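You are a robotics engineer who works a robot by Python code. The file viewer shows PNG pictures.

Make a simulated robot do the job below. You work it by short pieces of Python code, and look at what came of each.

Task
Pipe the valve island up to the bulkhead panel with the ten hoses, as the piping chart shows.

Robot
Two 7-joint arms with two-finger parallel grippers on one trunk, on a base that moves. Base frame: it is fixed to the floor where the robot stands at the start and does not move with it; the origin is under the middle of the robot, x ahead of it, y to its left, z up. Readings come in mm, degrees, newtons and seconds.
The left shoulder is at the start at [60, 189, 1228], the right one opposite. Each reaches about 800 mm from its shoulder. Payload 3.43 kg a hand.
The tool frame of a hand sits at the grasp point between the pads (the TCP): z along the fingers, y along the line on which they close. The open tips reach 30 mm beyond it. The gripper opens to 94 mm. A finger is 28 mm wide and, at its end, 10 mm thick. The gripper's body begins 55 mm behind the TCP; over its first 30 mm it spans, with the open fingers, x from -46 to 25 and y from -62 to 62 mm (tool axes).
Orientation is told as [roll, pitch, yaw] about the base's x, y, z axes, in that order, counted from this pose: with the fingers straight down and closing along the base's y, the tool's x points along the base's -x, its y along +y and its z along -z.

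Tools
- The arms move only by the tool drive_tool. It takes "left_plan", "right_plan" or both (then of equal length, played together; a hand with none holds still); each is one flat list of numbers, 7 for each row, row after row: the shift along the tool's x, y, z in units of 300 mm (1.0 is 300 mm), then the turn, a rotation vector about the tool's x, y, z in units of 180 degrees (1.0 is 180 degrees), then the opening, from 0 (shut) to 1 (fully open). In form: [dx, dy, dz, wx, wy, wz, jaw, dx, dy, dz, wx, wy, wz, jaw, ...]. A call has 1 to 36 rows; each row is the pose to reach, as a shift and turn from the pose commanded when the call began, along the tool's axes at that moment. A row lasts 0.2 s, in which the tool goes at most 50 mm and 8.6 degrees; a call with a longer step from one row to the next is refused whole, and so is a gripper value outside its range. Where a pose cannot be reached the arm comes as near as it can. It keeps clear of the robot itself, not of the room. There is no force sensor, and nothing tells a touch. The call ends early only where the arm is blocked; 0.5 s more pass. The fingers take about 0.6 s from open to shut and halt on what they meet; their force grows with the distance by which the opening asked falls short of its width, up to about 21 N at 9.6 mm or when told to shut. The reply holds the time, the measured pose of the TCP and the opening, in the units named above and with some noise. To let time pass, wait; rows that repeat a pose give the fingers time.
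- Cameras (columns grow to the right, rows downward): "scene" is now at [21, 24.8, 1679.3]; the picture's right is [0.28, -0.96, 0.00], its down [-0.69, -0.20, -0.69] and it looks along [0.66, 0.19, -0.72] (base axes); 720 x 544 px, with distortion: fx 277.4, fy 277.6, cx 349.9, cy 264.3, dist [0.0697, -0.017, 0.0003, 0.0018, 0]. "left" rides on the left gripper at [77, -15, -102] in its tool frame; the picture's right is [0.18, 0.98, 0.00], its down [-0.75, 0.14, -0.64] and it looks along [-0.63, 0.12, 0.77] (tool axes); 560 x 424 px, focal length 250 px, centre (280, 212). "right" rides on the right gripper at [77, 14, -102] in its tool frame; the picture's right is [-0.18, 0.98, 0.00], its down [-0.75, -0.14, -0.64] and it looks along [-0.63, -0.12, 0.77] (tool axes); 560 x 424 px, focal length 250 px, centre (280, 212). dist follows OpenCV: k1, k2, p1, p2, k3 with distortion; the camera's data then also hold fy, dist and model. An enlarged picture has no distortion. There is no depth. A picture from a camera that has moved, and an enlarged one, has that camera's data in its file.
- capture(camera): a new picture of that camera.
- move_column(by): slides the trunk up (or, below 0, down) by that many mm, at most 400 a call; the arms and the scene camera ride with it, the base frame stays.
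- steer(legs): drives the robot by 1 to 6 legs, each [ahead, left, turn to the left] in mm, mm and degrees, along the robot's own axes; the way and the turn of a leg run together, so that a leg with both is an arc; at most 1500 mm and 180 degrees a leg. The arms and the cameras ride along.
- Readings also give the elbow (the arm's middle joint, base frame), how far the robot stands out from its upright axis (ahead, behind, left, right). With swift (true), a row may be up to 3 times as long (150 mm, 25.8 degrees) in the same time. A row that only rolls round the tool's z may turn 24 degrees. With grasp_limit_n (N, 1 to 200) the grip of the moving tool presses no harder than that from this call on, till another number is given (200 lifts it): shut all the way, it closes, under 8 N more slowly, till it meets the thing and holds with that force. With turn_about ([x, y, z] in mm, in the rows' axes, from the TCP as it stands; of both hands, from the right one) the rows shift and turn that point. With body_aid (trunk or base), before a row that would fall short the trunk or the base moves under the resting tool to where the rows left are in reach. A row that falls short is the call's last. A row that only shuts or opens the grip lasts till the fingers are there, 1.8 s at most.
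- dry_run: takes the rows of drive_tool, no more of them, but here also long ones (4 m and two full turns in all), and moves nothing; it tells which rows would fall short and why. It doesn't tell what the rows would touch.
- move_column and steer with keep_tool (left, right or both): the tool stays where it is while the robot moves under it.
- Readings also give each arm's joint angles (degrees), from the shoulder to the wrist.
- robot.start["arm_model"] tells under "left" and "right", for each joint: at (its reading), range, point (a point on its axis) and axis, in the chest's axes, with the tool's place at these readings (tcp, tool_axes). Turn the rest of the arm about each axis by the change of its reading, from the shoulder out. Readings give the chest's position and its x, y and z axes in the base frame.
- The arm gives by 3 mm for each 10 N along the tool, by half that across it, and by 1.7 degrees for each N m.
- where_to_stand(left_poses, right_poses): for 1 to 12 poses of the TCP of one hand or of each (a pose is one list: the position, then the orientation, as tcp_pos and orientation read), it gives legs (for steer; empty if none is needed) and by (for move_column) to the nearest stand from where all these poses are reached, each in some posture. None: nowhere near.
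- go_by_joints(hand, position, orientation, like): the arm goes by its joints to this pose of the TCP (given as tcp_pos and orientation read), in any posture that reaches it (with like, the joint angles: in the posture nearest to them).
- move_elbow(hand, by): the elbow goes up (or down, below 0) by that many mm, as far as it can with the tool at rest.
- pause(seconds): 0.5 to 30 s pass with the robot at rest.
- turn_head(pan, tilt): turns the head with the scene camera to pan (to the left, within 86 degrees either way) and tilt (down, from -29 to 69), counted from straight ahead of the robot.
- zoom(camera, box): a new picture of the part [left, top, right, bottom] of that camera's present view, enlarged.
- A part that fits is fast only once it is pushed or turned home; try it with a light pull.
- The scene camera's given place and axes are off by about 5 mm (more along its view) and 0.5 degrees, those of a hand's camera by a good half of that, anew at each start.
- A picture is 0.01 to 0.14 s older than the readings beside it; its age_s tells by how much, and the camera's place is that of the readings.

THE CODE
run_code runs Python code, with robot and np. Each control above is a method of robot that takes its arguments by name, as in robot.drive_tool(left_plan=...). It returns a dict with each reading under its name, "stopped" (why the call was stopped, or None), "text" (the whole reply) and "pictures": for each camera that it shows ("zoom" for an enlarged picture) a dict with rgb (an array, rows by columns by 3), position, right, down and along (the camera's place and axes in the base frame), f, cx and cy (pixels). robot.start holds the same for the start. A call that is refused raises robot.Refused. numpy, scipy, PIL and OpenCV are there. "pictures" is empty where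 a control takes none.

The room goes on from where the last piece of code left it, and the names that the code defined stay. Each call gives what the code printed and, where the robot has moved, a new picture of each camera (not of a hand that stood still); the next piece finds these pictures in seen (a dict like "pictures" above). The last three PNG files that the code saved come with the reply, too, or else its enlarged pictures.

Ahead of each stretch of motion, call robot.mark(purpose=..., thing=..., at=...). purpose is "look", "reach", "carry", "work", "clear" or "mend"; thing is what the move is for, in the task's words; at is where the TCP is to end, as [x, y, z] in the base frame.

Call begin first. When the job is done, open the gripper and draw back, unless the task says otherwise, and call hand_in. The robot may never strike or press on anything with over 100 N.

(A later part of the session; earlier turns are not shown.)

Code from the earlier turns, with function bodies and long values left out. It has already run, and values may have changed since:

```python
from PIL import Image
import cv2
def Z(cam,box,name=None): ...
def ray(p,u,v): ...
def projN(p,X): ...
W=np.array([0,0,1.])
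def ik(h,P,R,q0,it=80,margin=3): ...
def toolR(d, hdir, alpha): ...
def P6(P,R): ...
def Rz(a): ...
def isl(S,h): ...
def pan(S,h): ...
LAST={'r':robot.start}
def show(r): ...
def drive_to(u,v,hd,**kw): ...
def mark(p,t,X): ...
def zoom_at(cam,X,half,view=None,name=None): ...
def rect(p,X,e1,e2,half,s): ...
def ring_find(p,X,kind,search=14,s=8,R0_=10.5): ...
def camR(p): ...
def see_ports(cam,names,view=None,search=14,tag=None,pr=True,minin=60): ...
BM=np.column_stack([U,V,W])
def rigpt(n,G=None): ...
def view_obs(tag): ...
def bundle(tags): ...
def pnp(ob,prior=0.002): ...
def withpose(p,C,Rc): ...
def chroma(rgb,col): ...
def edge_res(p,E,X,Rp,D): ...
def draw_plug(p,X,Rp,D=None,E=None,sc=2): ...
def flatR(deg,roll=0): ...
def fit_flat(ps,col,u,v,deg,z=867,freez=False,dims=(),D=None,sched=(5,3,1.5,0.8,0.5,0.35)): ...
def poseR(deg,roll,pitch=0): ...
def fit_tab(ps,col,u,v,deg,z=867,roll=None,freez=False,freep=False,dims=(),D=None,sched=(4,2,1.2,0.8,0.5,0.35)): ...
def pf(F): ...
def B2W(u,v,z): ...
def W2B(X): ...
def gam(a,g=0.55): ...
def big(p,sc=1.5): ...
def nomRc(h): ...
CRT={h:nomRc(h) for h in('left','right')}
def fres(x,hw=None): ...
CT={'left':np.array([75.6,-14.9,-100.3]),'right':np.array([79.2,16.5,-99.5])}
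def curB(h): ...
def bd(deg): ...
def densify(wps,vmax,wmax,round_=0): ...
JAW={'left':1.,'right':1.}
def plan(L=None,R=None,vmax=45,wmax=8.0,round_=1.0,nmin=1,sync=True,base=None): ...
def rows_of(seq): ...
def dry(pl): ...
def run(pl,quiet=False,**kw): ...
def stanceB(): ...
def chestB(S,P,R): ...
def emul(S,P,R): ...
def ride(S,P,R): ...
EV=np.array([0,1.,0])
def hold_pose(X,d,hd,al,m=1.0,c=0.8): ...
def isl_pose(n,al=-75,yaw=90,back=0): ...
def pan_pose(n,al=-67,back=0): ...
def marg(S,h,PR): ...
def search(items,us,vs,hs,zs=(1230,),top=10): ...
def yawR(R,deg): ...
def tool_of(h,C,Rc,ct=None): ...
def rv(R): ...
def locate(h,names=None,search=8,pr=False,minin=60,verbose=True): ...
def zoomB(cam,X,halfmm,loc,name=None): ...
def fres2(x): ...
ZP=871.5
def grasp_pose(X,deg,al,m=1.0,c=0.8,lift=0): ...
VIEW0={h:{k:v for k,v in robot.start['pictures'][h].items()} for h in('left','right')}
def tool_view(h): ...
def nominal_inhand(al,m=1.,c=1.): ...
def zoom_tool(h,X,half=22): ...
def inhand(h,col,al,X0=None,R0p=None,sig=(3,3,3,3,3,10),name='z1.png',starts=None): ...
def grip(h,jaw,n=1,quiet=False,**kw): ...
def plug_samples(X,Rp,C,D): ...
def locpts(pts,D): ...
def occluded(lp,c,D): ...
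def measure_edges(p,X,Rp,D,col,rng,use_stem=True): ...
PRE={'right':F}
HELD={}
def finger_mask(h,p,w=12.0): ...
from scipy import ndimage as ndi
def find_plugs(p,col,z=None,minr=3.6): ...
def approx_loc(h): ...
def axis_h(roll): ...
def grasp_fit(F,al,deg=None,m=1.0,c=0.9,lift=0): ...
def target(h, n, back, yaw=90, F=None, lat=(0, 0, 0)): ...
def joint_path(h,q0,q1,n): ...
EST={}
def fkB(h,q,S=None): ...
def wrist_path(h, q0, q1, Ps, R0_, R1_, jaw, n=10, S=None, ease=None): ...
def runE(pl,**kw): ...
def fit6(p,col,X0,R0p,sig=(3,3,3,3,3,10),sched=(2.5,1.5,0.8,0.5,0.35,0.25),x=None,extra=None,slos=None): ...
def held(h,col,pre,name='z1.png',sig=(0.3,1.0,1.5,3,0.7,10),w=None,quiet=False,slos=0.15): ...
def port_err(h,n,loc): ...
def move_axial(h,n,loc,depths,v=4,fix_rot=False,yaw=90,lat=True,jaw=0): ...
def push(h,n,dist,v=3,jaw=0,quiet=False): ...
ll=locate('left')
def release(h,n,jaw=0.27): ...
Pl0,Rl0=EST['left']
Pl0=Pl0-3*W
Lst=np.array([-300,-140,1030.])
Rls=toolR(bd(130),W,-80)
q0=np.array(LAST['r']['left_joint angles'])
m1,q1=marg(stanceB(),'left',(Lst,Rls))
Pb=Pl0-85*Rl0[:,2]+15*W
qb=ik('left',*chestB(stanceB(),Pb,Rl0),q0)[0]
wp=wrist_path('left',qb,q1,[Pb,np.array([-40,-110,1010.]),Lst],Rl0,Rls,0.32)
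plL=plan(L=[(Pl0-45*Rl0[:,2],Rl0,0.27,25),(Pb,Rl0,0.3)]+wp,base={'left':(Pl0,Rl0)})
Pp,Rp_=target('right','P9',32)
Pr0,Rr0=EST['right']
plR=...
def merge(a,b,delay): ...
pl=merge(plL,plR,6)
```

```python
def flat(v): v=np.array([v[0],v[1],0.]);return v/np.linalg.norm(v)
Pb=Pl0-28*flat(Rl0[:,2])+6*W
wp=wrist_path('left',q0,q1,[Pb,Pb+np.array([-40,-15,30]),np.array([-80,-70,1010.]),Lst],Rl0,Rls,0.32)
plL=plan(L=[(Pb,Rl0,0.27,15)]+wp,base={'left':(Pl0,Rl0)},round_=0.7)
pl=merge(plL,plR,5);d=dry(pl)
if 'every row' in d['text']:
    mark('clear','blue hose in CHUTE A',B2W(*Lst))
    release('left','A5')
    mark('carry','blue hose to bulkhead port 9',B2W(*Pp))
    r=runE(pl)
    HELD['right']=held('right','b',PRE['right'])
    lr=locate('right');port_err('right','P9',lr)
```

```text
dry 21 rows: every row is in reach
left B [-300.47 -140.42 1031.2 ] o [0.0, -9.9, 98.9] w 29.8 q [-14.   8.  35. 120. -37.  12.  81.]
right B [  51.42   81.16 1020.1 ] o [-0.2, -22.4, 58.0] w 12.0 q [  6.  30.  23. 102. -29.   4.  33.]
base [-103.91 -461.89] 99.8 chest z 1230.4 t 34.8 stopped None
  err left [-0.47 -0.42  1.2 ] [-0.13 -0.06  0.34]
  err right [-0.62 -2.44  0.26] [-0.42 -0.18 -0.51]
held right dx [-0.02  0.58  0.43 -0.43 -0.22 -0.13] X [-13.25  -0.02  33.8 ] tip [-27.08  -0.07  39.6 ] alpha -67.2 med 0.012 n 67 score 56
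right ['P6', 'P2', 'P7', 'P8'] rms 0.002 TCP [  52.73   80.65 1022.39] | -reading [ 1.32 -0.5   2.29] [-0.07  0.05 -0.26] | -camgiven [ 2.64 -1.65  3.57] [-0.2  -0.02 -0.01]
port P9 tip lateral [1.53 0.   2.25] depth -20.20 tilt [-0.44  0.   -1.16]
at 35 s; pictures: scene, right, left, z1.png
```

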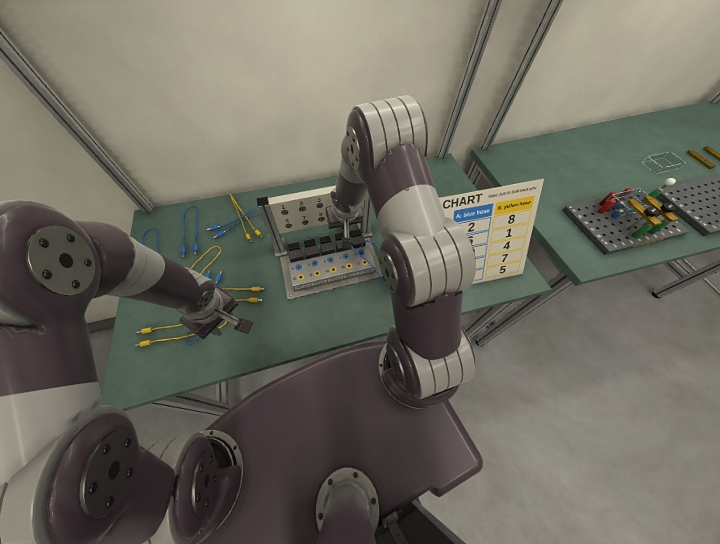

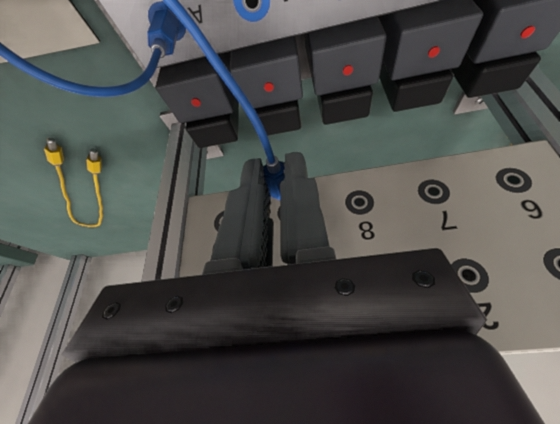

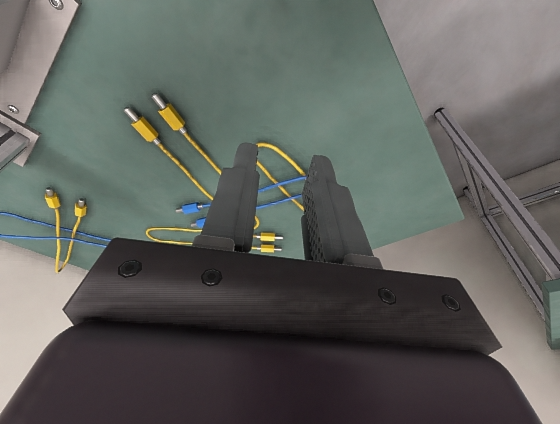

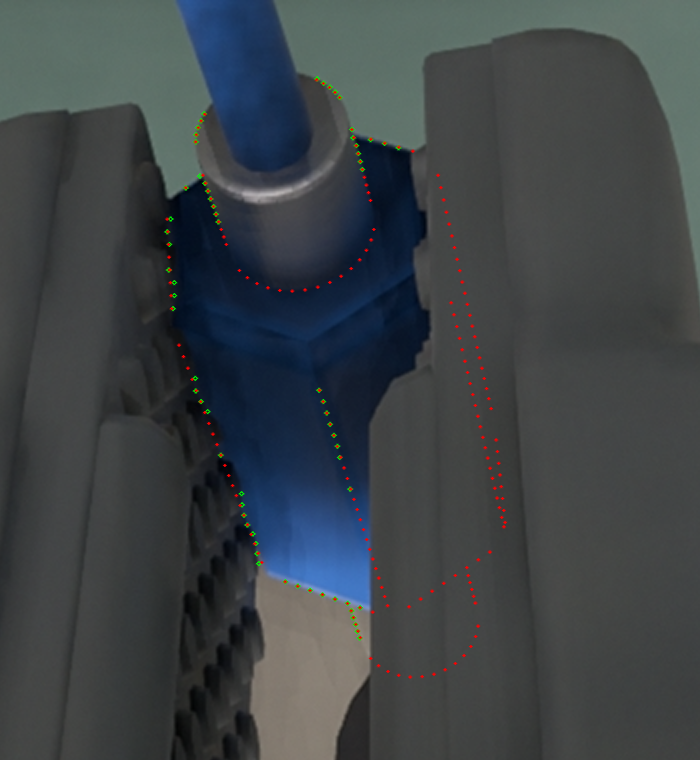

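```python
def approach(h,n,loc,gap=2.5,yaw=90,v=8):
    P,R=target(h,n,15+gap,yaw=yaw)
    return runE(plan(**{h[0].upper():[(P,R,0,v)]},base={h:(loc['P'],loc['Rt'])}),quiet=True)
r=approach('right','P9',lr)
lr=locate('right',pr=True,minin=40);HELD['right']=held('right','b',PRE['right']);port_err('right','P9',lr)
```

```text
P6 B [-103.83  140.94  994.56] off [0.17 0.   0.76] r 10.41 120
P2 B [ -52.14  140.94 1053.94] off [-0.14  0.    0.11] r 10.37 120
P7 B [-52.21 140.94 994.49] off [-0.21  0.    0.69] r 10.37 120
P8 B [ -0.65 140.94 994.42] off [-0.65 -0.    0.62] r 10.34 120
P10 B [102.29 140.94 994.31] off [-1.71  0.    0.51] r 10.32 81
right ['P6', 'P2', 'P7', 'P8', 'P10'] rms 0.008 TCP [  53.03   97.93 1019.84] | -reading [ 1.97 -1.28  3.04] [-0.01 -0.04 -0.5 ] | -camgiven [ 2.82 -1.67  3.82] [-0.12 -0.13 -0.11]
held right dx [ 0.05  0.66  0.48 -0.79 -0.07  3.18] X [-13.33   0.05  33.75] tip [-27.19   0.03  39.47] alpha -67.6 med 0.026 n 72 score 56
port P9 tip lateral [0.88 0.   0.25] depth -2.60 tilt [ 0.48 -0.    0.19]
at 36 s; pictures: scene, right, z1.png
```

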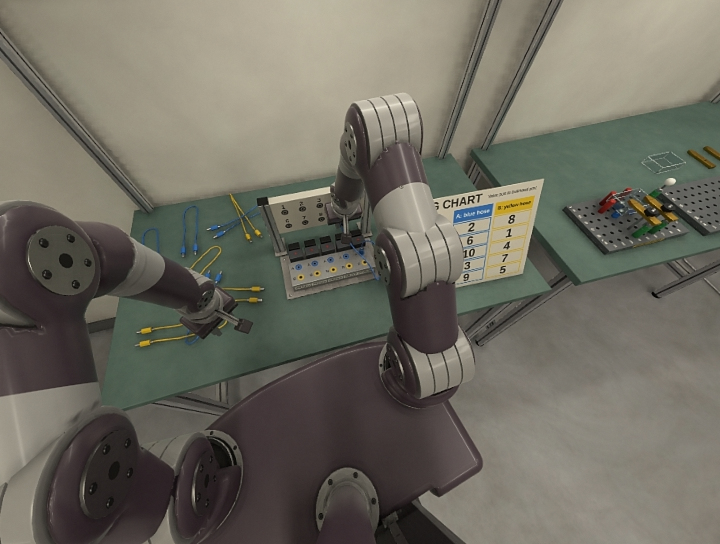

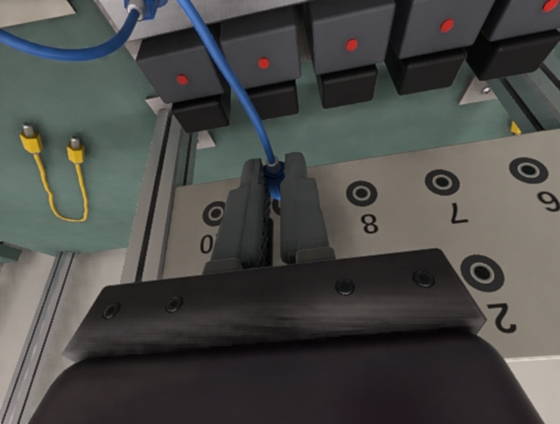

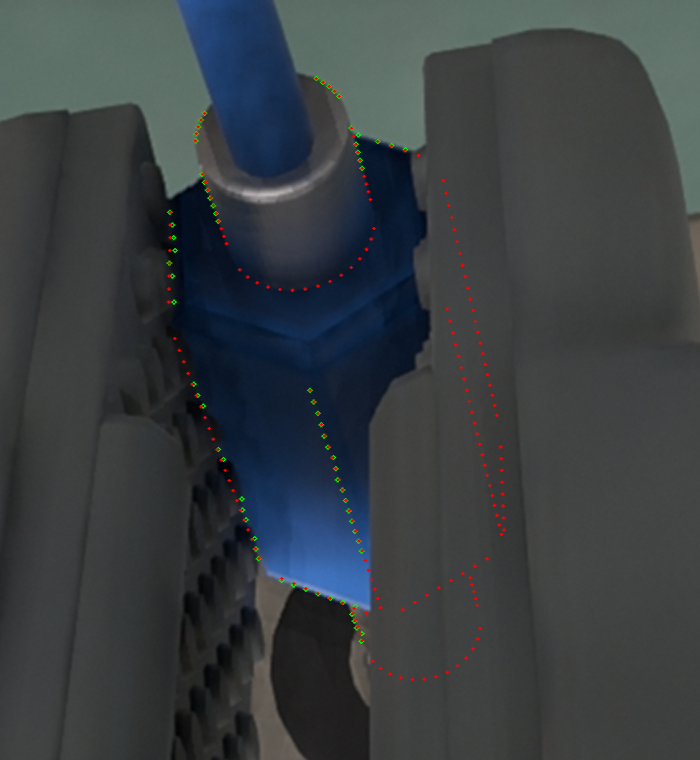

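```python
def seat(h,n,loc,names=None,minin=40):
    mark('work','hose plug into port '+PNAME(n),B2W(*(loc['P']+(17*EV if n[0]=='P' else -17*W))))
    r=runE(move_axial(h,n,loc,[-1.5,7],v=3.5),quiet=True)
    l=locate(h,names,minin=minin)
    if l['C'] is None: return l,False
    el,dep=port_err(h,n,l)
    if dep<4: print('NOT ENTERED');return l,False
    return home(h,n,names,minin)
def home(h,n,names=None,minin=40,dist=14.5):
    push(h,n,dist,v=4,quiet=True)
    l=locate(h,names,minin=minin)
    if l['C'] is None: return l,False
    el,dep=port_err(h,n,l)
    if dep<14.4: print('NOT HOME');return l,False
    push(h,n,-9.5,v=5,quiet=True)
    l=locate(h,names,minin=minin)
    if l['C'] is None: return l,False
    el,dep2=port_err(h,n,l);show(LAST['r'])
    return l,dep2>dep-0.6
VN=['INFEED','OUTFEED','GRIPPER','NEST','CHUTE']
def PNAME(n): return n[1:] if n[0]=='P' else VN[int(n[1:])-1]+' '+n[0]
lr,ok=seat('right','P9',lr);print(ok)
F=held('right','b',PRE['right'])
```

```text
right ['P6', 'P2', 'P7', 'P8', 'P10'] rms 0.009 TCP [  52.08  107.26 1019.73] | -reading [ 1.13 -1.14  1.93] [-0.01  0.1  -0.37] | -camgiven [ 3.28 -2.21  3.01] [-0.06 -0.1   0.05]
port P9 tip lateral [-0.02  0.    0.01] depth 6.64 tilt [ 0.28 -0.    0.08]
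right ['P6', 'P2', 'P7', 'P8', 'P10'] rms 0.011 TCP [  52.07  116.29 1020.01] | -reading [ 1.7  -1.72  2.71] [ 0.01  0.06 -0.36] | -camgiven [ 3.29 -1.41  3.38] [-0.07 -0.07 -0.05]
port P9 tip lateral [-0.02  0.   -0.12] depth 15.40 tilt [-0.3  0.   0.1]
right ['P6', 'P2', 'P7', 'P8', 'P10'] rms 0.008 TCP [  52.09  115.95 1019.61] | -reading [ 1.69 -1.61  2.81] [-0.16 -0.01 -0.3 ] | -camgiven [ 2.6  -1.82  1.39] [-0.27 -0.05 -0.05]
port P9 tip lateral [-0.01  0.   -0.01] depth 15.39 tilt [ 0.42 -0.    0.09]
left B [-299.7  -139.95 1028.7 ] o [0.1, -9.9, 98.9] w 29.8 q [-14.   8.  35. 120. -37.  12.  81.]
right B [  50.4   117.56 1016.8 ] o [-0.1, -23.0, 59.1] w 12.0 q [  6.  42.   7. 103. -14.   5.  16.]
base [-103.93 -461.66] 99.8 chest z 1230.7 t 39.1 stopped None
True
held right dx [ 0.17  0.62  0.5  -0.77  0.2   3.67] X [-13.33   0.17  33.79] tip [-27.19   0.22  39.51] alpha -67.6 med 0.024 n 69 score 56
at 39 s; pictures: scene, right, z1.png
```

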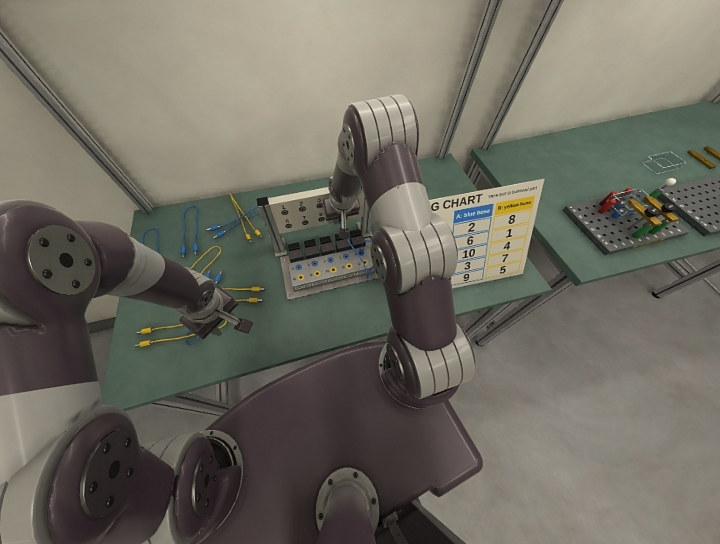

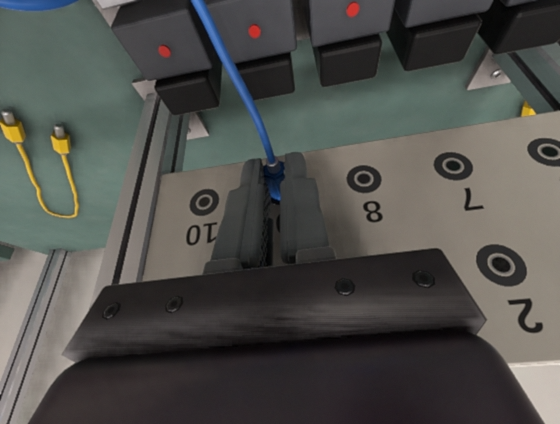

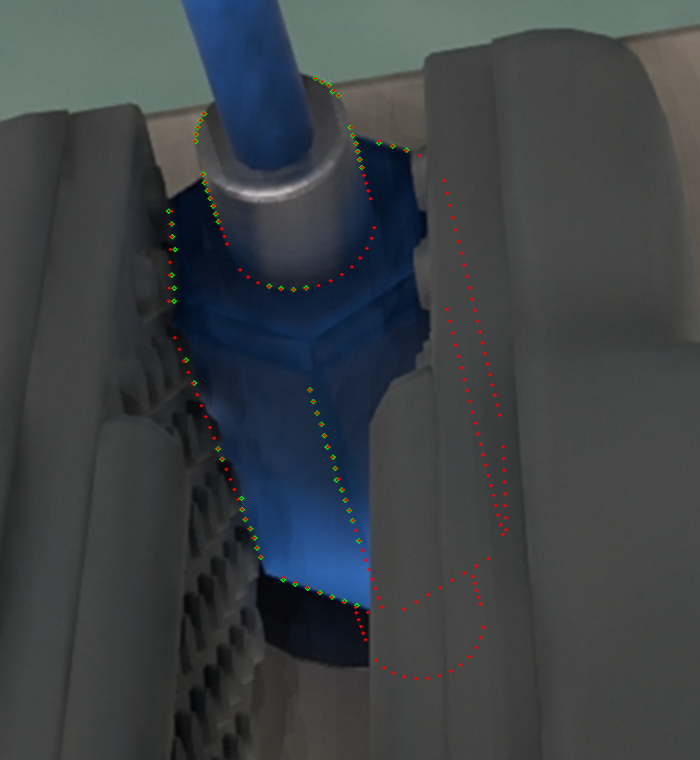

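```python
mark('clear','blue hose in bulkhead port 9',B2W(-70,30,1130))
release('right','P9')
P0,R0c=EST['right']
Rv=toolR(bd(85),W,-75)
pl=plan(R=[(P0+np.array([0,-14,28]),R0c,0.27,18),(P0+np.array([-20,-45,90]),R0c,0.32),(np.array([-70,30,1130.]),Rv,0.32)],base={'right':(P0,R0c)},round_=0.7)
d=dry(pl)
if 'every row' in d['text']: r=runE(pl)
ls=locate('scene')
p=zoomB('scene',np.array([80,30,950.]),150,ls,'z1.png')
```

```text
dry 6 rows: every row is in reach
left B [-299.31 -140.41 1030.3 ] o [0.0, -9.9, 98.9] w 29.8 q [-14.   8.  35. 120. -37.  12.  81.]
right B [ -71.36   30.47 1126.1 ] o [0.3, -15.3, 53.9] w 29.7 q [-14.  24.   3. 110. -14.  30.  40.]
base [-103.86 -461.97] 99.8 chest z 1230.4 t 41.9 stopped None
  err right [-1.36  0.47 -3.9 ] [0.32 0.26 0.38]
scene ['A1', 'B1', 'A2', 'B2', 'A3', 'B3', 'P3', 'P8', 'A4', 'B4', 'P4', 'P9', 'A5', 'B5'] rms 0.007 [ 0.22  1.72 -3.08] [ 0.13 -0.22 -0.18]
at 42 s; pictures: scene, right, z1.png
```

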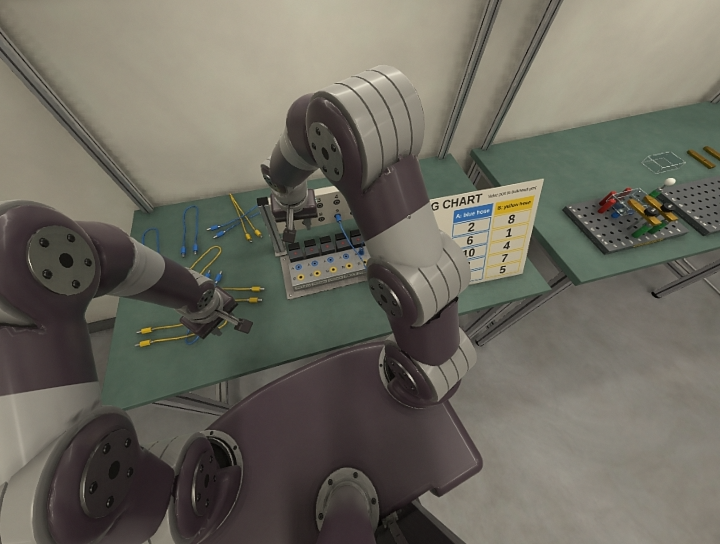

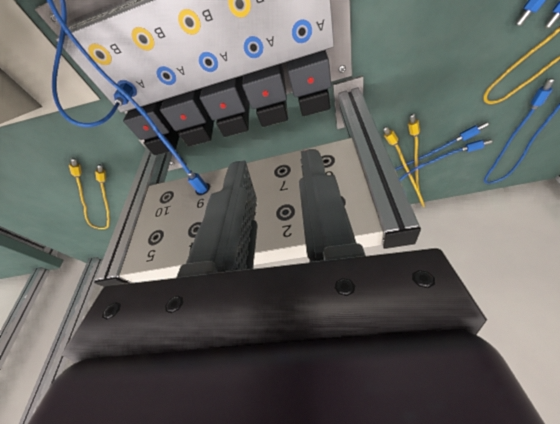

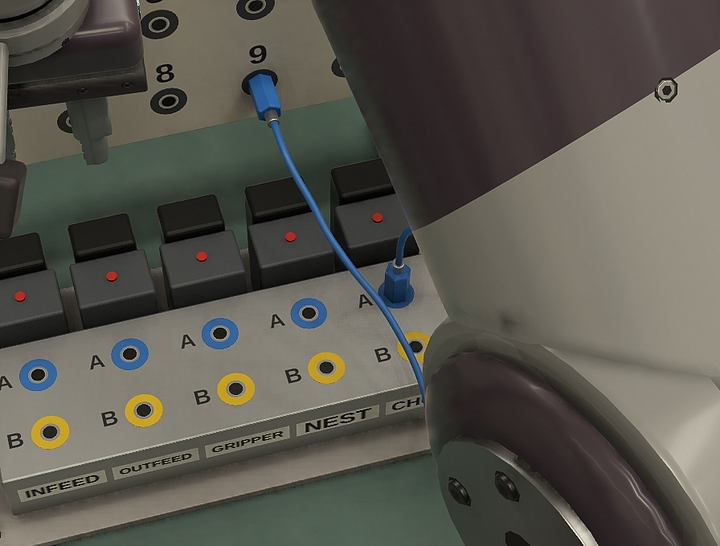

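```python
lr=locate('right')
pr_=withpose(Z('right',[0,0,280,212],'z1.png'),lr['C'],lr['R'])
def epi(pa,uv,pb,col,z0=865,z1=1150):
    o,d=ray(pa,*uv);ts=np.arange((z1-o[2])/d[2],(z0-o[2])/d[2],0.5);X=o+ts[:,None]*d
    x,y,zz=projN(pb,X);h,w=pb['rgb'].shape[:2];ok=(x>0)&(x<w-1)&(y>0)&(y<h-1)&(zz>0)
    m=np.zeros(len(ts),bool);m[ok]=chroma(pb['rgb'][y[ok].round().astype(int),x[ok].round().astype(int)].astype(float),col)>0.2
    lab,n=ndi.label(m);return [np.round(X[lab==i].mean(0)) for i in range(1,n+1)]
for uv in [(280,145),(300,187),(322,225),(350,268),(380,302),(398,330),(415,372),(422,400),(408,232)]:
    print(uv,epi(p,uv,pr_,'b'))
```

```text
right ['A1', 'P6', 'A2', 'P2', 'P7', 'A3', 'B3', 'A4', 'B4', 'P4', 'P9', 'A5', 'B5', 'P5', 'P10'] rms 0.006 TCP [ -70.21   29.17 1129.66] | -reading [ 1.15 -1.3   3.56] [ 0.04 -0.11 -0.4 ] | -camgiven [ 0.98 -1.13  3.15] [-0.04 -0.08  0.03]
(280, 145) [array([ 52.,  95., 993.])]
(300, 187) [array([ 56.,  69., 986.])]
(322, 225) [array([  46.,  -16., 1065.]), array([  52.,    7., 1034.]), array([ 63.,  50., 974.])]
(350, 268) [array([  57.,  -26., 1039.]), array([ 71.,  20., 972.])]
(380, 302) [array([  73.,  -27., 1006.]), array([ 84.,   6., 955.]), array([ 91.,  26., 923.]), array([ 93.,  32., 913.])]
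(398, 330) [array([ 82., -29., 980.]), array([ 89., -11., 949.])]
(415, 372) [array([ 91., -36., 944.])]
(422, 400) [array([ 91., -49., 938.]), array([ 94., -42., 924.])]
(408, 232) [array([  97.,    5., 1015.]), array([108.,  36., 970.]), array([133., 104., 873.])]
at 42 s; pictures: z1.png
```

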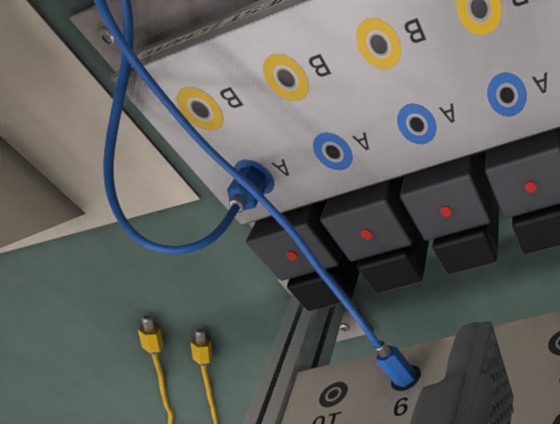

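```python
def orthoB(pics,u0,u1,v0,v1,z,s,grid=50):
    uu,vv=np.meshgrid(np.arange(u0,u1,1/s),np.arange(v1,v0,-1/s));X=np.stack([uu,vv,np.full(uu.shape,float(z))],-1)
    out=np.zeros(uu.shape+(3,),np.uint8);best=np.full(uu.shape,-1e9)
    for p in pics:
        x,y,zz=projN(p,X);h,w=p['rgb'].shape[:2];m=np.minimum(np.minimum(x,w-1-x),np.minimum(y,h-1-y));m[zz<=0]=-1
        im=cv2.remap(p['rgb'],x.astype(np.float32),y.astype(np.float32),cv2.INTER_LINEAR);k=(m>0)&(m>best);out[k]=im[k];best[k]=m[k]
    for u in range(int(np.ceil(u0/grid))*grid,int(u1),grid):
        cv2.putText(out,str(u),(int((u-u0)*s)+2,12),0,0.38,(255,255,0),1)
        for v in range(int(np.ceil(v0/grid))*grid,int(v1),grid):
            cv2.drawMarker(out,(int((u-u0)*s),int((v1-v)*s)),(255,255,255),0,5,1);cv2.putText(out,str(v),(2,int((v1-v)*s)-2),0,0.38,(255,255,0),1)
    return out
def scene_map(ls,u0=-660,u1=-120,v0=-230,v1=480,s=1.3,z=868):
    pics=[zoomB('scene',np.array([u,v,z],float),110,ls) for u in np.arange(u0+90,u1,180) for v in np.arange(v0+80,v1,160)]
    return orthoB(pics,u0,u1,v0,v1,z,s)
Image.fromarray(scene_map(ls)).save('z1.png')
GUESS={'H3a':('y',-238,15,-16),'H3b':('y',-248,-22,-16),'H4a':('b',-357,108,72),'H4b':('b',-393,120,72),'H6a':('y',-497,42,228),'H6b':('y',-524,70,228),
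'H7a':('b',-433,222,270),'H7b':('b',-471,222,270),'H8a':('b',-360,272,207),'H8b':('b',-382,311,183),'H9a':('y',-214,232,295),'H9b':('y',-252,220,283),'H10a':('b',-537,150,272),'H10b':('b',-574,143,272)}
PL={}
for k,(col,u,v,dg) in GUESS.items():
    p=zoomB('scene',np.array([u,v,ZP]),55,ls);c=find_plugs(p,col)
    if not c: print(k,'none');continue
    c=min(c,key=lambda c:np.hypot(c[0]-u,c[1]-v))
    if np.hypot(c[0]-u,c[1]-v)>18: print(k,'far',np.round(c));continue
    F=fit_tab([p],col,c[0],c[1],c[2],z=ZP,sched=(3,1.5,.8,.5));print(k,end=' ');pf(F);F['col']=col;PL[k]=F
```

```text
H3a X [-237.58   14.9   871.5 ] deg 343.7 roll 29.7 pitch -0.0 med 0.045 [185] score 114
H3b X [-248.32  -21.66  871.5 ] deg 343.8 roll 32.4 pitch -0.0 med 0.053 [182] score 117
H4a X [-356.45  101.55  871.5 ] deg 66.6 roll -0.1 pitch -0.0 med 0.101 [174] score 80
H4b far [-386.   99.  303.  206.]
H6a none
H6b none
H7a X [-431.02  218.61  871.5 ] deg 270.3 roll 29.3 pitch -0.0 med 0.076 [174] score 90
H7b X [-469.04  218.34  871.5 ] deg 270.2 roll 30.3 pitch -0.0 med 0.056 [183] score 112
H8a X [-359.58  267.98  871.5 ] deg 207.3 roll -5.9 pitch -0.0 med 0.110 [128] score 56
H8b X [-378.98  306.96  871.5 ] deg 186.1 roll -7.3 pitch -0.0 med 0.144 [171] score 66
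H9a X [-215.4   232.43  871.5 ] deg 297.1 roll -0.8 pitch -0.0 med 0.079 [180] score 93
H9b X [-251.97  221.22  871.5 ] deg 286.1 roll -0.5 pitch -0.0 med 0.073 [185] score 101
H10a none
H10b none
at 42 s; pictures: z1.png
```

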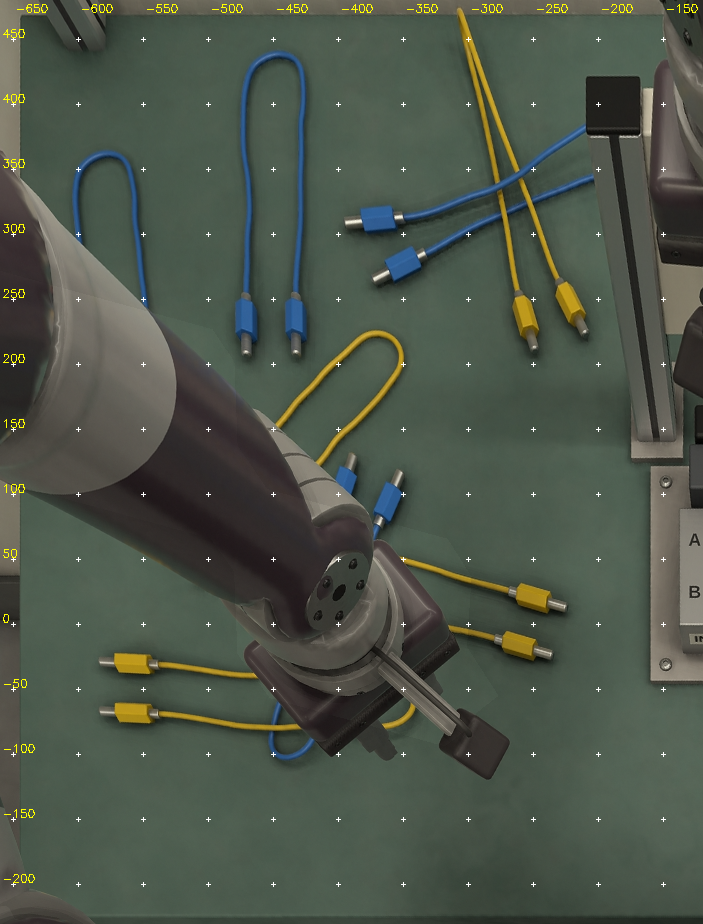

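```python
it=[('left',isl_pose('A4',-72)),('right',pan_pose('P3',-75)),('right',grasp_pose(PL['H4a']['X'],66.6,-75)),('left',grasp_pose([-390,117,ZP],110,-72))]
res=search(it,range(-300,-100,25),range(-440,-320,20),range(85,126,10),(1230,1290),14)
def probe(S,h,PR):
    P,R=emul(S,*PR);r=robot.where_to_stand(**{h+'_poses':[P6(B2W(*P),BM@R)]});return 'ok' if (r['legs']==[] and r['by']==0) else (r['legs'],r['by'])
for m_,S,ms in res[:8]: print(S,[probe(S,h,PR) for h,PR in it])
```

```text
29 (-250, -340, 95, 1230) [29, 33, 32, 53]
28 (-200, -380, 115, 1230) [28, 29, 32, 43]
28 (-225, -360, 105, 1230) [28, 32, 32, 57]
27 (-225, -340, 105, 1230) [27, 28, 33, 58]
27 (-200, -400, 115, 1230) [27, 33, 30, 40]
27 (-225, -360, 95, 1230) [27, 36, 27, 57]
27 (-250, -340, 85, 1230) [27, 35, 27, 49]
27 (-175, -420, 125, 1230) [27, 32, 30, 30]
26 (-225, -380, 105, 1230) [26, 35, 30, 47]
26 (-175, -400, 125, 1230) [26, 29, 32, 35]
26 (-225, -360, 115, 1230) [26, 27, 36, 44]
26 (-275, -340, 85, 1230) [26, 35, 31, 50]
26 (-200, -380, 105, 1230) [26, 35, 27, 50]
26 (-200, -380, 125, 1230) [27, 26, 36, 38]
(-250, -340, 95, 1230) [([[-75.0, -75.0, 0.0]], -100.0), 'ok', ([[0.0, 75.0, 0.0]], 0.0), 'ok']
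(-200, -380, 115, 1230) [([[-150.0, -150.0, 0.0]], 0.0), 'ok', 'ok', 'ok']
(-225, -360, 105, 1230) [([[-75.0, -75.0, 0.0], [0.0, 0.0, -15.0]], 0.0), 'ok', 'ok', 'ok']
(-225, -340, 105, 1230) [([[-150.0, -150.0, 0.0]], 0.0), 'ok', 'ok', 'ok']
(-200, -400, 115, 1230) [([[-150.0, -150.0, 0.0]], 0.0), 'ok', 'ok', 'ok']
(-225, -360, 95, 1230) [([[-75.0, -75.0, 0.0]], -100.0), 'ok', ([[0.0, 75.0, 0.0]], 0.0), 'ok']
(-250, -340, 85, 1230) [([[-75.0, -75.0, 0.0]], -100.0), 'ok', ([[0.0, 150.0, 0.0]], 0.0), 'ok']
(-175, -420, 125, 1230) [([[-150.0, -150.0, 0.0]], 0.0), 'ok', 'ok', ([[75.0, -75.0, 0.0]], 0.0)]
at 42 s; pictures: scene
```

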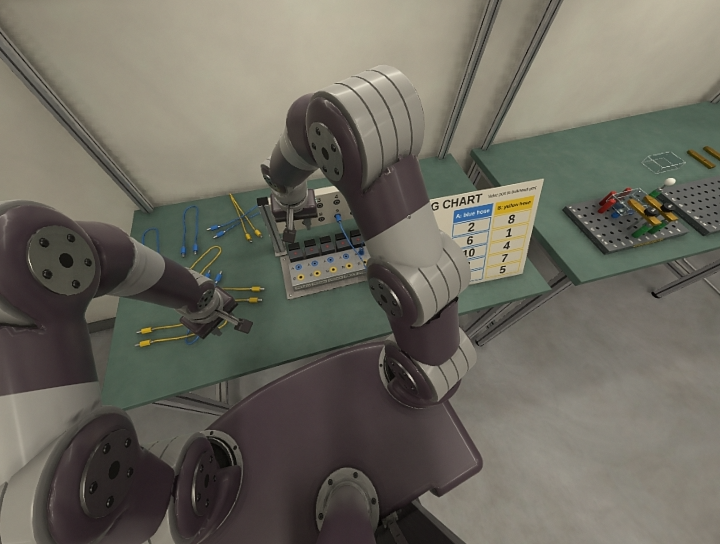

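```python
def estB(h): return EST.get(h) or (curB(h)[0]+np.array([0.7,-1,2.]),curB(h)[1])
def base_move(u,v,hd,**kw):
    r=drive_to(u,v,hd,**kw);EST.clear();return r
def go(L=None,R=None,check=True,quiet=False,**kw):
    pl=plan(L=L,R=R,base={h:estB(h) for h in('left','right')},**kw);return doit(pl,check,quiet)
def doit(pl,check=True,quiet=False):
    if check:
        d=dry(pl)
        if 'every row' not in d['text']: raise RuntimeError('not in reach')
    r=runE(pl,quiet=quiet)
    if r['stopped']: raise RuntimeError('stopped')
    return r
def approx_loc(h):
    P,R=estB(h);return dict(C=P+R@CT[h],R=R@CRT[h],view=VIEW0[h],P=P,Rt=R)
def grasp_general(F,al,dyaw=0,m=1.0,c=0.9,lift=0):
    X,Rp=F['X'],F['R'];d=Rp[:,2]
    vs=[X+Rp@np.array([7.5*np.cos(k*np.pi/3),7.5*np.sin(k*np.pi/3),z]) for k in range(6) for z in(0,-23)]+[X+15*d-3.3*W]
    zt=min(v[2] for v in vs)-0.1
    d2=Rz(dyaw)@d;Xm=X-12*d+12*d2;hd=W-d2*d2[2];hd/=np.linalg.norm(hd)
    P,R=hold_pose(Xm,d2,hd,al,m,0.0)
    low=(P+R@np.array([14,0,30.]))[2];P=P+hd*max(0,zt+c-low)/hd[2]
    return P+lift*W,R
def look_plug(h,col,G,name='z1.png'):
    loc=approx_loc(h);p=zoomB(h,G['X']-8*bd(G['deg']),24,loc)
    Fs=[fit_tab([p],col,G['X'][0]+a,G['X'][1]+b,G['deg'],z=G['X'][2],roll=ro,freez=True,freep=True,sched=(4,2,1.2,.8,.8,.5,.35)) for ro in(0,30) for a,b in((0,0),)]
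    F=max(Fs,key=lambda F:F['score'])
    if F['score']<110:
        Fs+=[fit_tab([p],col,G['X'][0]+a,G['X'][1]+b,G['deg'],z=G['X'][2],roll=ro,freez=True,freep=True,sched=(5,3,2,1.2,.8,.8,.8,.5,.35)) for ro in(0,15,30,45) for a,b in((3,0),(-3,0),(0,3),(0,-3))]
        F=max(Fs,key=lambda F:F['score'])
    pf(F);F['col']=col
    if name: Image.fromarray(draw_plug(p,F['X'],F['R'],None,F['E'][0])[:,150:970]).save(name)
    return F
def take(h,F,al,dyaw=0,name='z2.png',m=1.0):
    assert F['score']>100 and F['med']<0.04 and abs(F['X'][2]-871)<6,'poor fit'
    Pg,Rg=grasp_general(F,al,dyaw,m=m);j=JAW[h]
    go(**{h[0].upper():[(Pg+8*W,Rg,j,18),(Pg,Rg,j,8)]},round_=0,quiet=True)
    Fp=inhand(h,F['col'],al,Rg.T@(F['X']-Pg),Rg.T@F['R'],name=None);PRE[h]=Fp
    assert Fp['score']>70 and abs(Fp['x'][0])<4 and np.linalg.norm(Fp['X'][[0,2]]-(Rg.T@(F['X']-Pg))[[0,2]])<1.8,'off'
    grip(h,0);HELD[h]=held(h,F['col'],Fp,name=name)
Pg,Rg=grasp_general(PL['H4a'],-75,lift=25)
mark('reach','blue hose, panel-end plug',B2W(*Pg))
base_move(-270,-400,100)
go(R=[(Pg+np.array([25,0,70]),Rg,0.32),(Pg,Rg,0.32,25)])
F=look_plug('right','b',PL['H4a'])
```

```text
left B [-467.27  -78.68 1029.3 ] o [0.2, -10.1, 99.1] w 29.8 q [-14.   8.  35. 120. -37.  12.  81.]
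right B [-239.71   92.67 1126.2 ] o [0.1, -15.2, 54.0] w 29.7 q [-14.  24.   3. 110. -14.  30.  40.]
base [-270.29 -398.13] 99.6 chest z 1229.1 t 44.0 stopped None
dry 7 rows: every row is in reach
left B [-467.78  -78.41 1029.1 ] o [0.2, -10.1, 99.1] w 29.8 q [-14.   8.  35. 120. -37.  12.  81.]
right B [-366.46   82.08  922.6 ] o [0.0, -15.1, 35.3] w 29.7 q [-31.  57.  12.  83. -34.  25.  94.]
base [-270.23 -398.22] 99.6 chest z 1229.5 t 46.6 stopped None
  err right [-1.14  0.99 -0.8 ] [ 0.09 -0.04  0.14]
X [-357.64  100.22  868.82] deg 66.9 roll 57.2 pitch -0.3 med 0.017 [179] score 147
at 47 s; pictures: scene, right, left, z1.png
```

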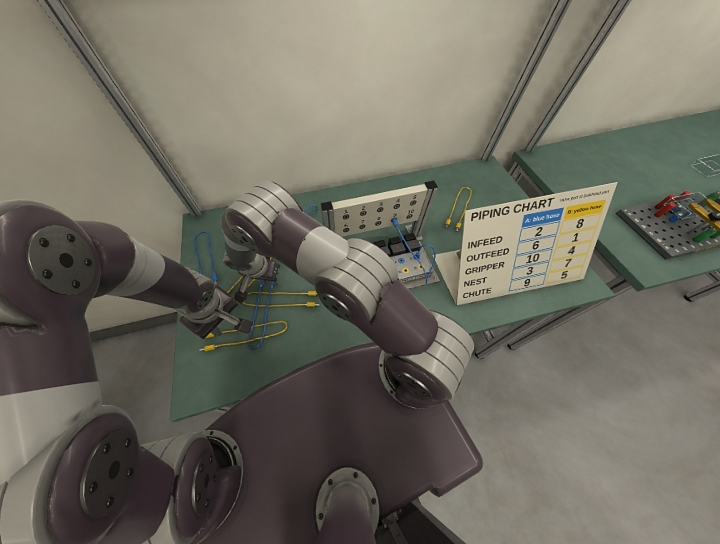

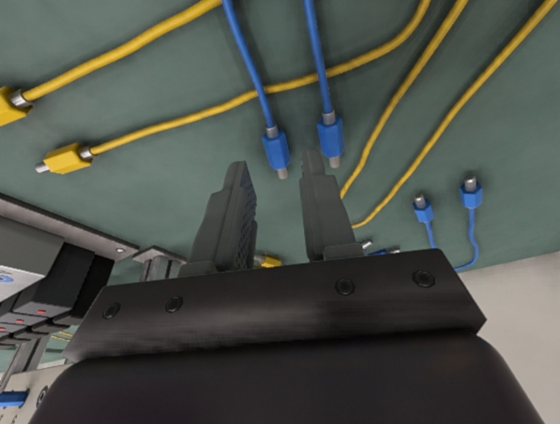

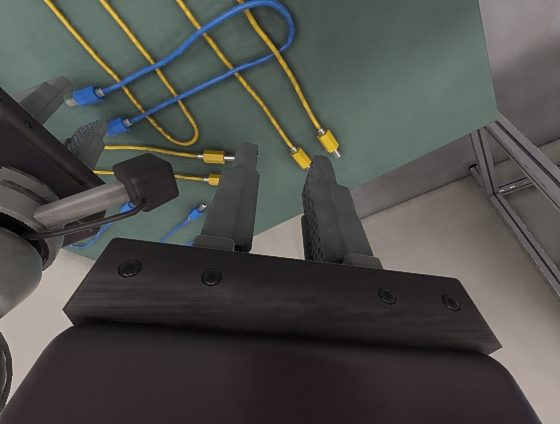

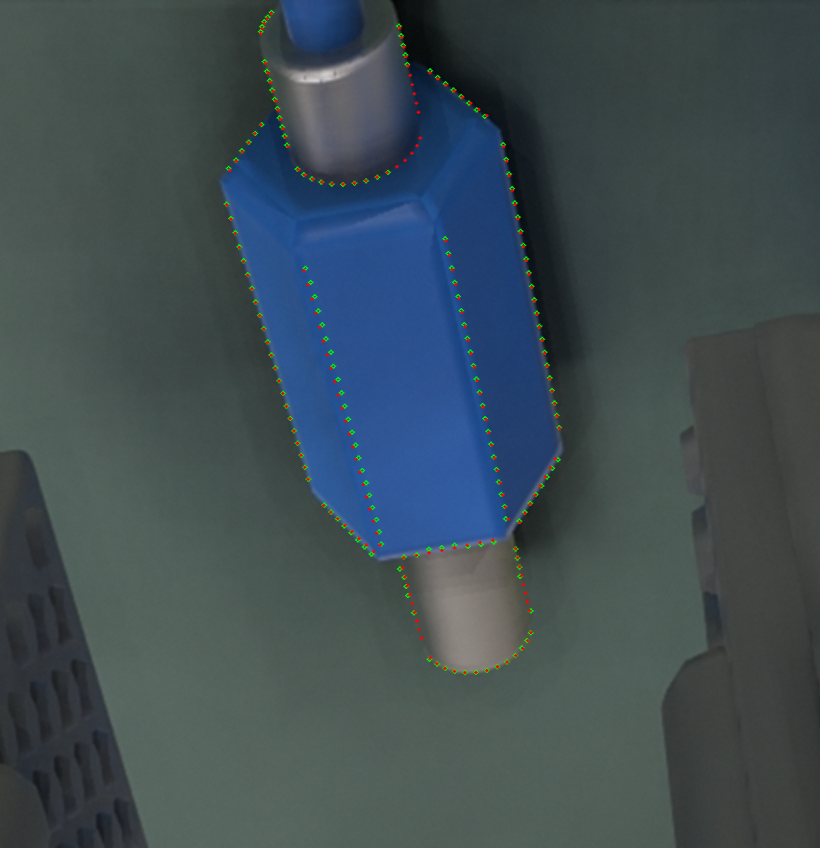

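```python
take('right',F,-75,name=None)
P0,R0c=EST['right']
Pw,Rw=hold_pose(np.array([-170,35,1050.]),bd(60),W,-75)
mark('carry','blue hose, panel-end plug',B2W(*Pw))
go(R=[(P0+35*W,R0c,0,20),(P0+np.array([70,-30,125]),R0c,0),(Pw,Rw,0)],vmax=35)
HELD['right']=held('right','b',PRE['right'],name='z2.png')
ls=locate('scene')
def scene_plug(col,u,v,ls,name='z1.png',half=70):
    p=zoomB('scene',np.array([u,v,ZP]),half,ls);c=find_plugs(p,col);print(np.round(c))
    if name: Image.fromarray(p['rgb']).save(name)
    c=min(c,key=lambda c:np.hypot(c[0]-u,c[1]-v));p=zoomB('scene',np.array([c[0],c[1],ZP]),30,ls)
    F=fit_tab([p],col,c[0],c[1],c[2],z=ZP-0.5,sched=(3,1.5,.8,.5));pf(F);F['col']=col;return F
G=scene_plug('b',-392,115,ls)
```

```text
dry 3 rows: every row is in reach
inhand right dx [ 1.25  0.01 -0.46 -0.16 -0.07  3.04] X [-14.35   1.11  30.78] tip [-28.85   1.07  34.63] alpha -75.1 med 0.009 n 166 score 156
left B [-468.86  -78.95 1029.3 ] o [0.2, -10.1, 99.1] w 29.8 q [-14.   8.  35. 120. -37.  12.  81.]
right B [-366.1    80.54  894.3 ] o [-0.3, -14.5, 35.7] w 13.9 q [-31.  60.  13.  80. -34.  24.  95.]
base [-270.23 -398.22] 99.6 chest z 1229.5 t 48.3 stopped None
held right dx [-0.1   0.62  0.48 -1.18 -0.69 27.54] X [-14.98  -0.1   30.3 ] tip [-29.55  -0.28  33.85] alpha -76.3 med 0.015 n 87 score 75
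dry 9 rows: every row is in reach
left B [-468.46  -79.41 1029.6 ] o [0.2, -10.1, 99.0] w 29.8 q [-14.   8.  35. 120. -37.  12.  80.]
right B [-181.56   15.81 1073.9 ] o [-0.2, -14.9, 28.9] w 13.7 q [-13.  14.  18. 122. -36.  20.  86.]
base [-270.23 -398.22] 99.6 chest z 1230.2 t 51.2 stopped None
  err right [-0.41  0.11 -2.  ] [-0.18 -0.12  0.25]
held right dx [-0.05  0.63  0.5  -1.12 -0.54 27.79] X [-15.    -0.05  30.3 ] tip [-29.57  -0.19  33.87] alpha -76.2 med 0.013 n 94 score 76
scene ['A1', 'B1', 'P1', 'P6', 'A2', 'B2', 'P7'] rms 0.006 [ 2.48  4.14 -2.45] [ 0.04 -0.13 -0.12]
[[-397.  120.  113.  353.]]
X [-396.28  117.99  871.  ] deg 113.3 roll -0.2 pitch -0.0 med 0.051 [196] score 133
at 51 s; pictures: scene, right, z2.png, z1.png
```

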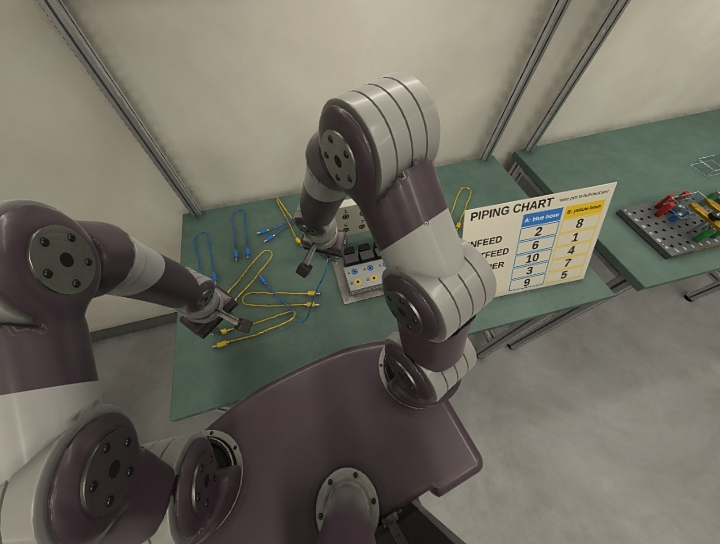

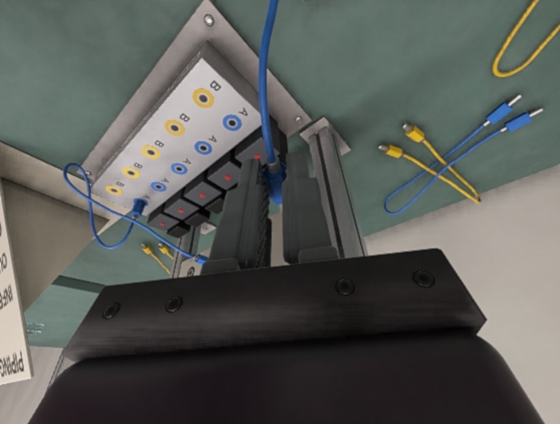

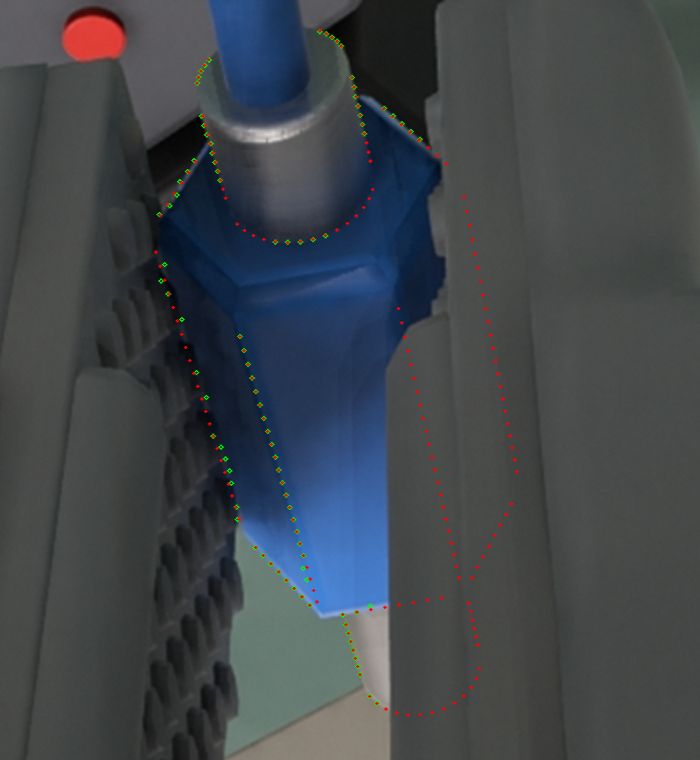

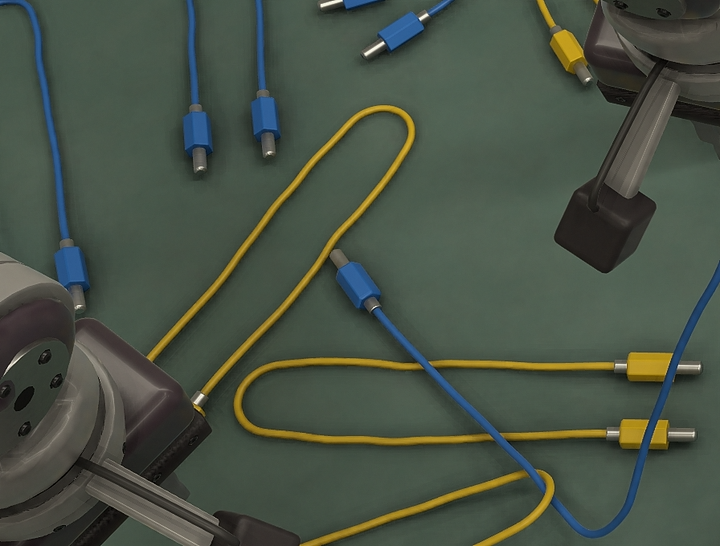

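```python
p=zoomB('scene',np.array([-320,-55,868.]),40,ls,'z1.png')
Image.fromarray(scene_map(ls,v1=300)).save('z2.png')
pl_=Z('left',[0,0,400,300],'z3.png')
```

```text
at 51 s; pictures: z1.png, z2.png, z3.png
```

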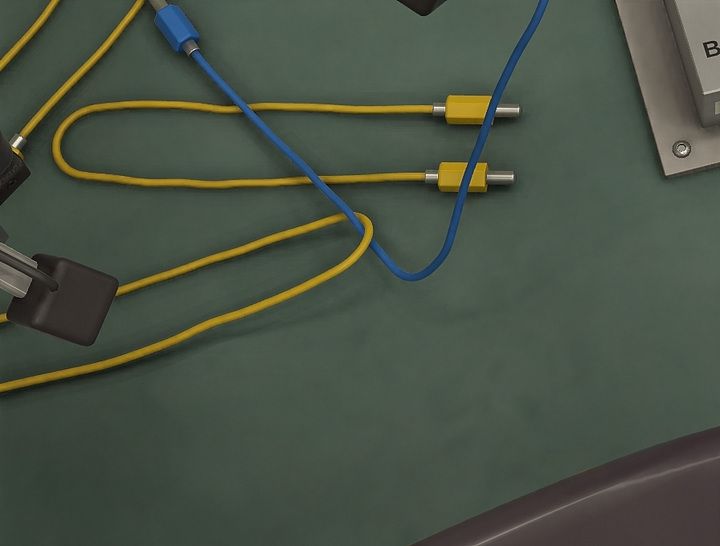

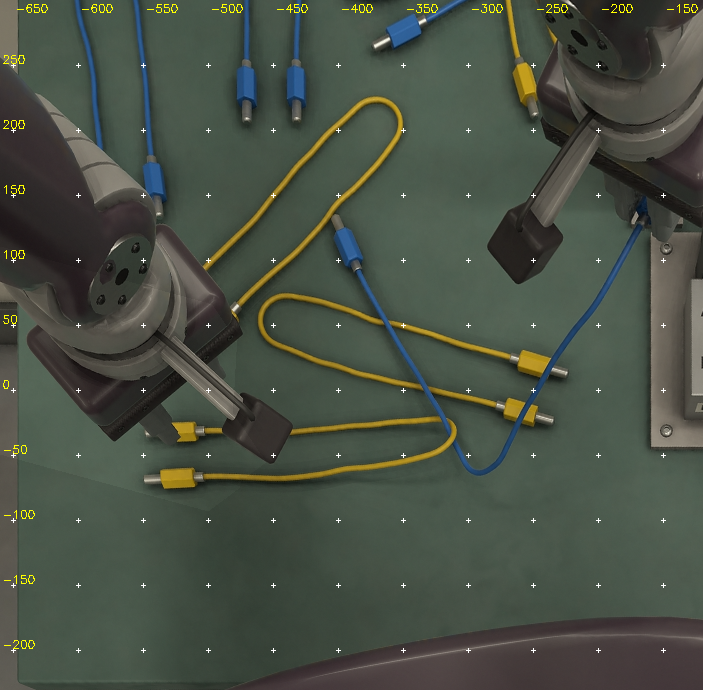

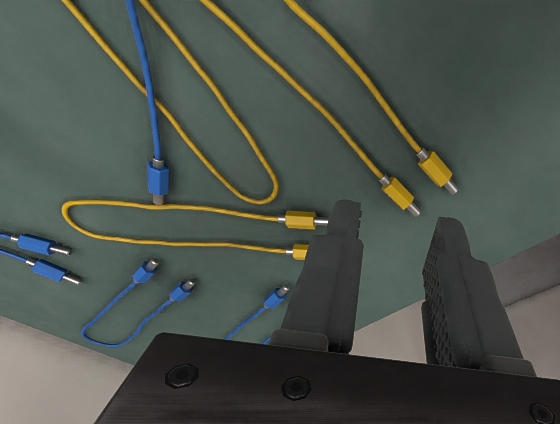

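```python
Y=scene_plug('y',-535,-68,ls,name=None,half=40)
Pg,Rg=grasp_general(Y,-78,lift=25)
mark('mend','yellow hose hooked over the blue hose',B2W(*Pg))
go(L=[(Pg+np.array([10,0,50]),Rg,0.32),(Pg,Rg,0.32,25)])
F=look_plug('left','y',Y)
take('left',F,-78,name='z2.png')
```

```text
[[-510.  -44.  297.  187.]
 [-534.  -70.  180.  368.]]
X [-533.31  -69.33  871.  ] deg 183.1 roll 1.2 pitch -0.0 med 0.062 [165] score 88
dry 9 rows: every row is in reach
left B [-510.41  -65.76  919.9 ] o [-0.1, -11.6, 151.7] w 29.8 q [ -9.  19.  60.  87. -41.  18. 132.]
right B [-181.69   15.85 1074.  ] o [-0.2, -14.9, 28.9] w 13.7 q [-13.  14.  18. 122. -36.  20.  86.]
base [-270.23 -398.22] 99.6 chest z 1230.2 t 54.0 stopped None
  err left [ 2.    2.42 -2.58] [ 0.12 -0.39 -0.06]
X [-534.85  -73.41  870.41] deg 183.3 roll -0.8 pitch 0.1 med 0.016 [189] score 169
dry 3 rows: every row is in reach
inhand left dx [ 0.01 -1.11  0.29  0.23  0.3   0.39] X [-15.04  -0.56  31.29] tip [-29.7   -0.52  34.5 ] alpha -77.7 med 0.009 n 163 score 151
left B [-512.63  -69.23  894.4 ] o [0.1, -12.1, 151.9] w 13.4 q [ -9.  21.  66.  81. -46.  17. 137.]
right B [-181.69   15.85 1074.  ] o [-0.2, -14.9, 28.9] w 13.7 q [-13.  14.  18. 122. -36.  20.  86.]
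base [-270.23 -398.22] 99.6 chest z 1230.2 t 55.5 stopped None
held left dx [-0.24  0.5   0.49 -1.2  -0.76 28.75] X [-15.63  -0.24  30.91] tip [-30.35  -0.44  33.81] alpha -78.9 med 0.022 n 90 score 75
at 56 s; pictures: scene, left, z1.png, z2.png
```

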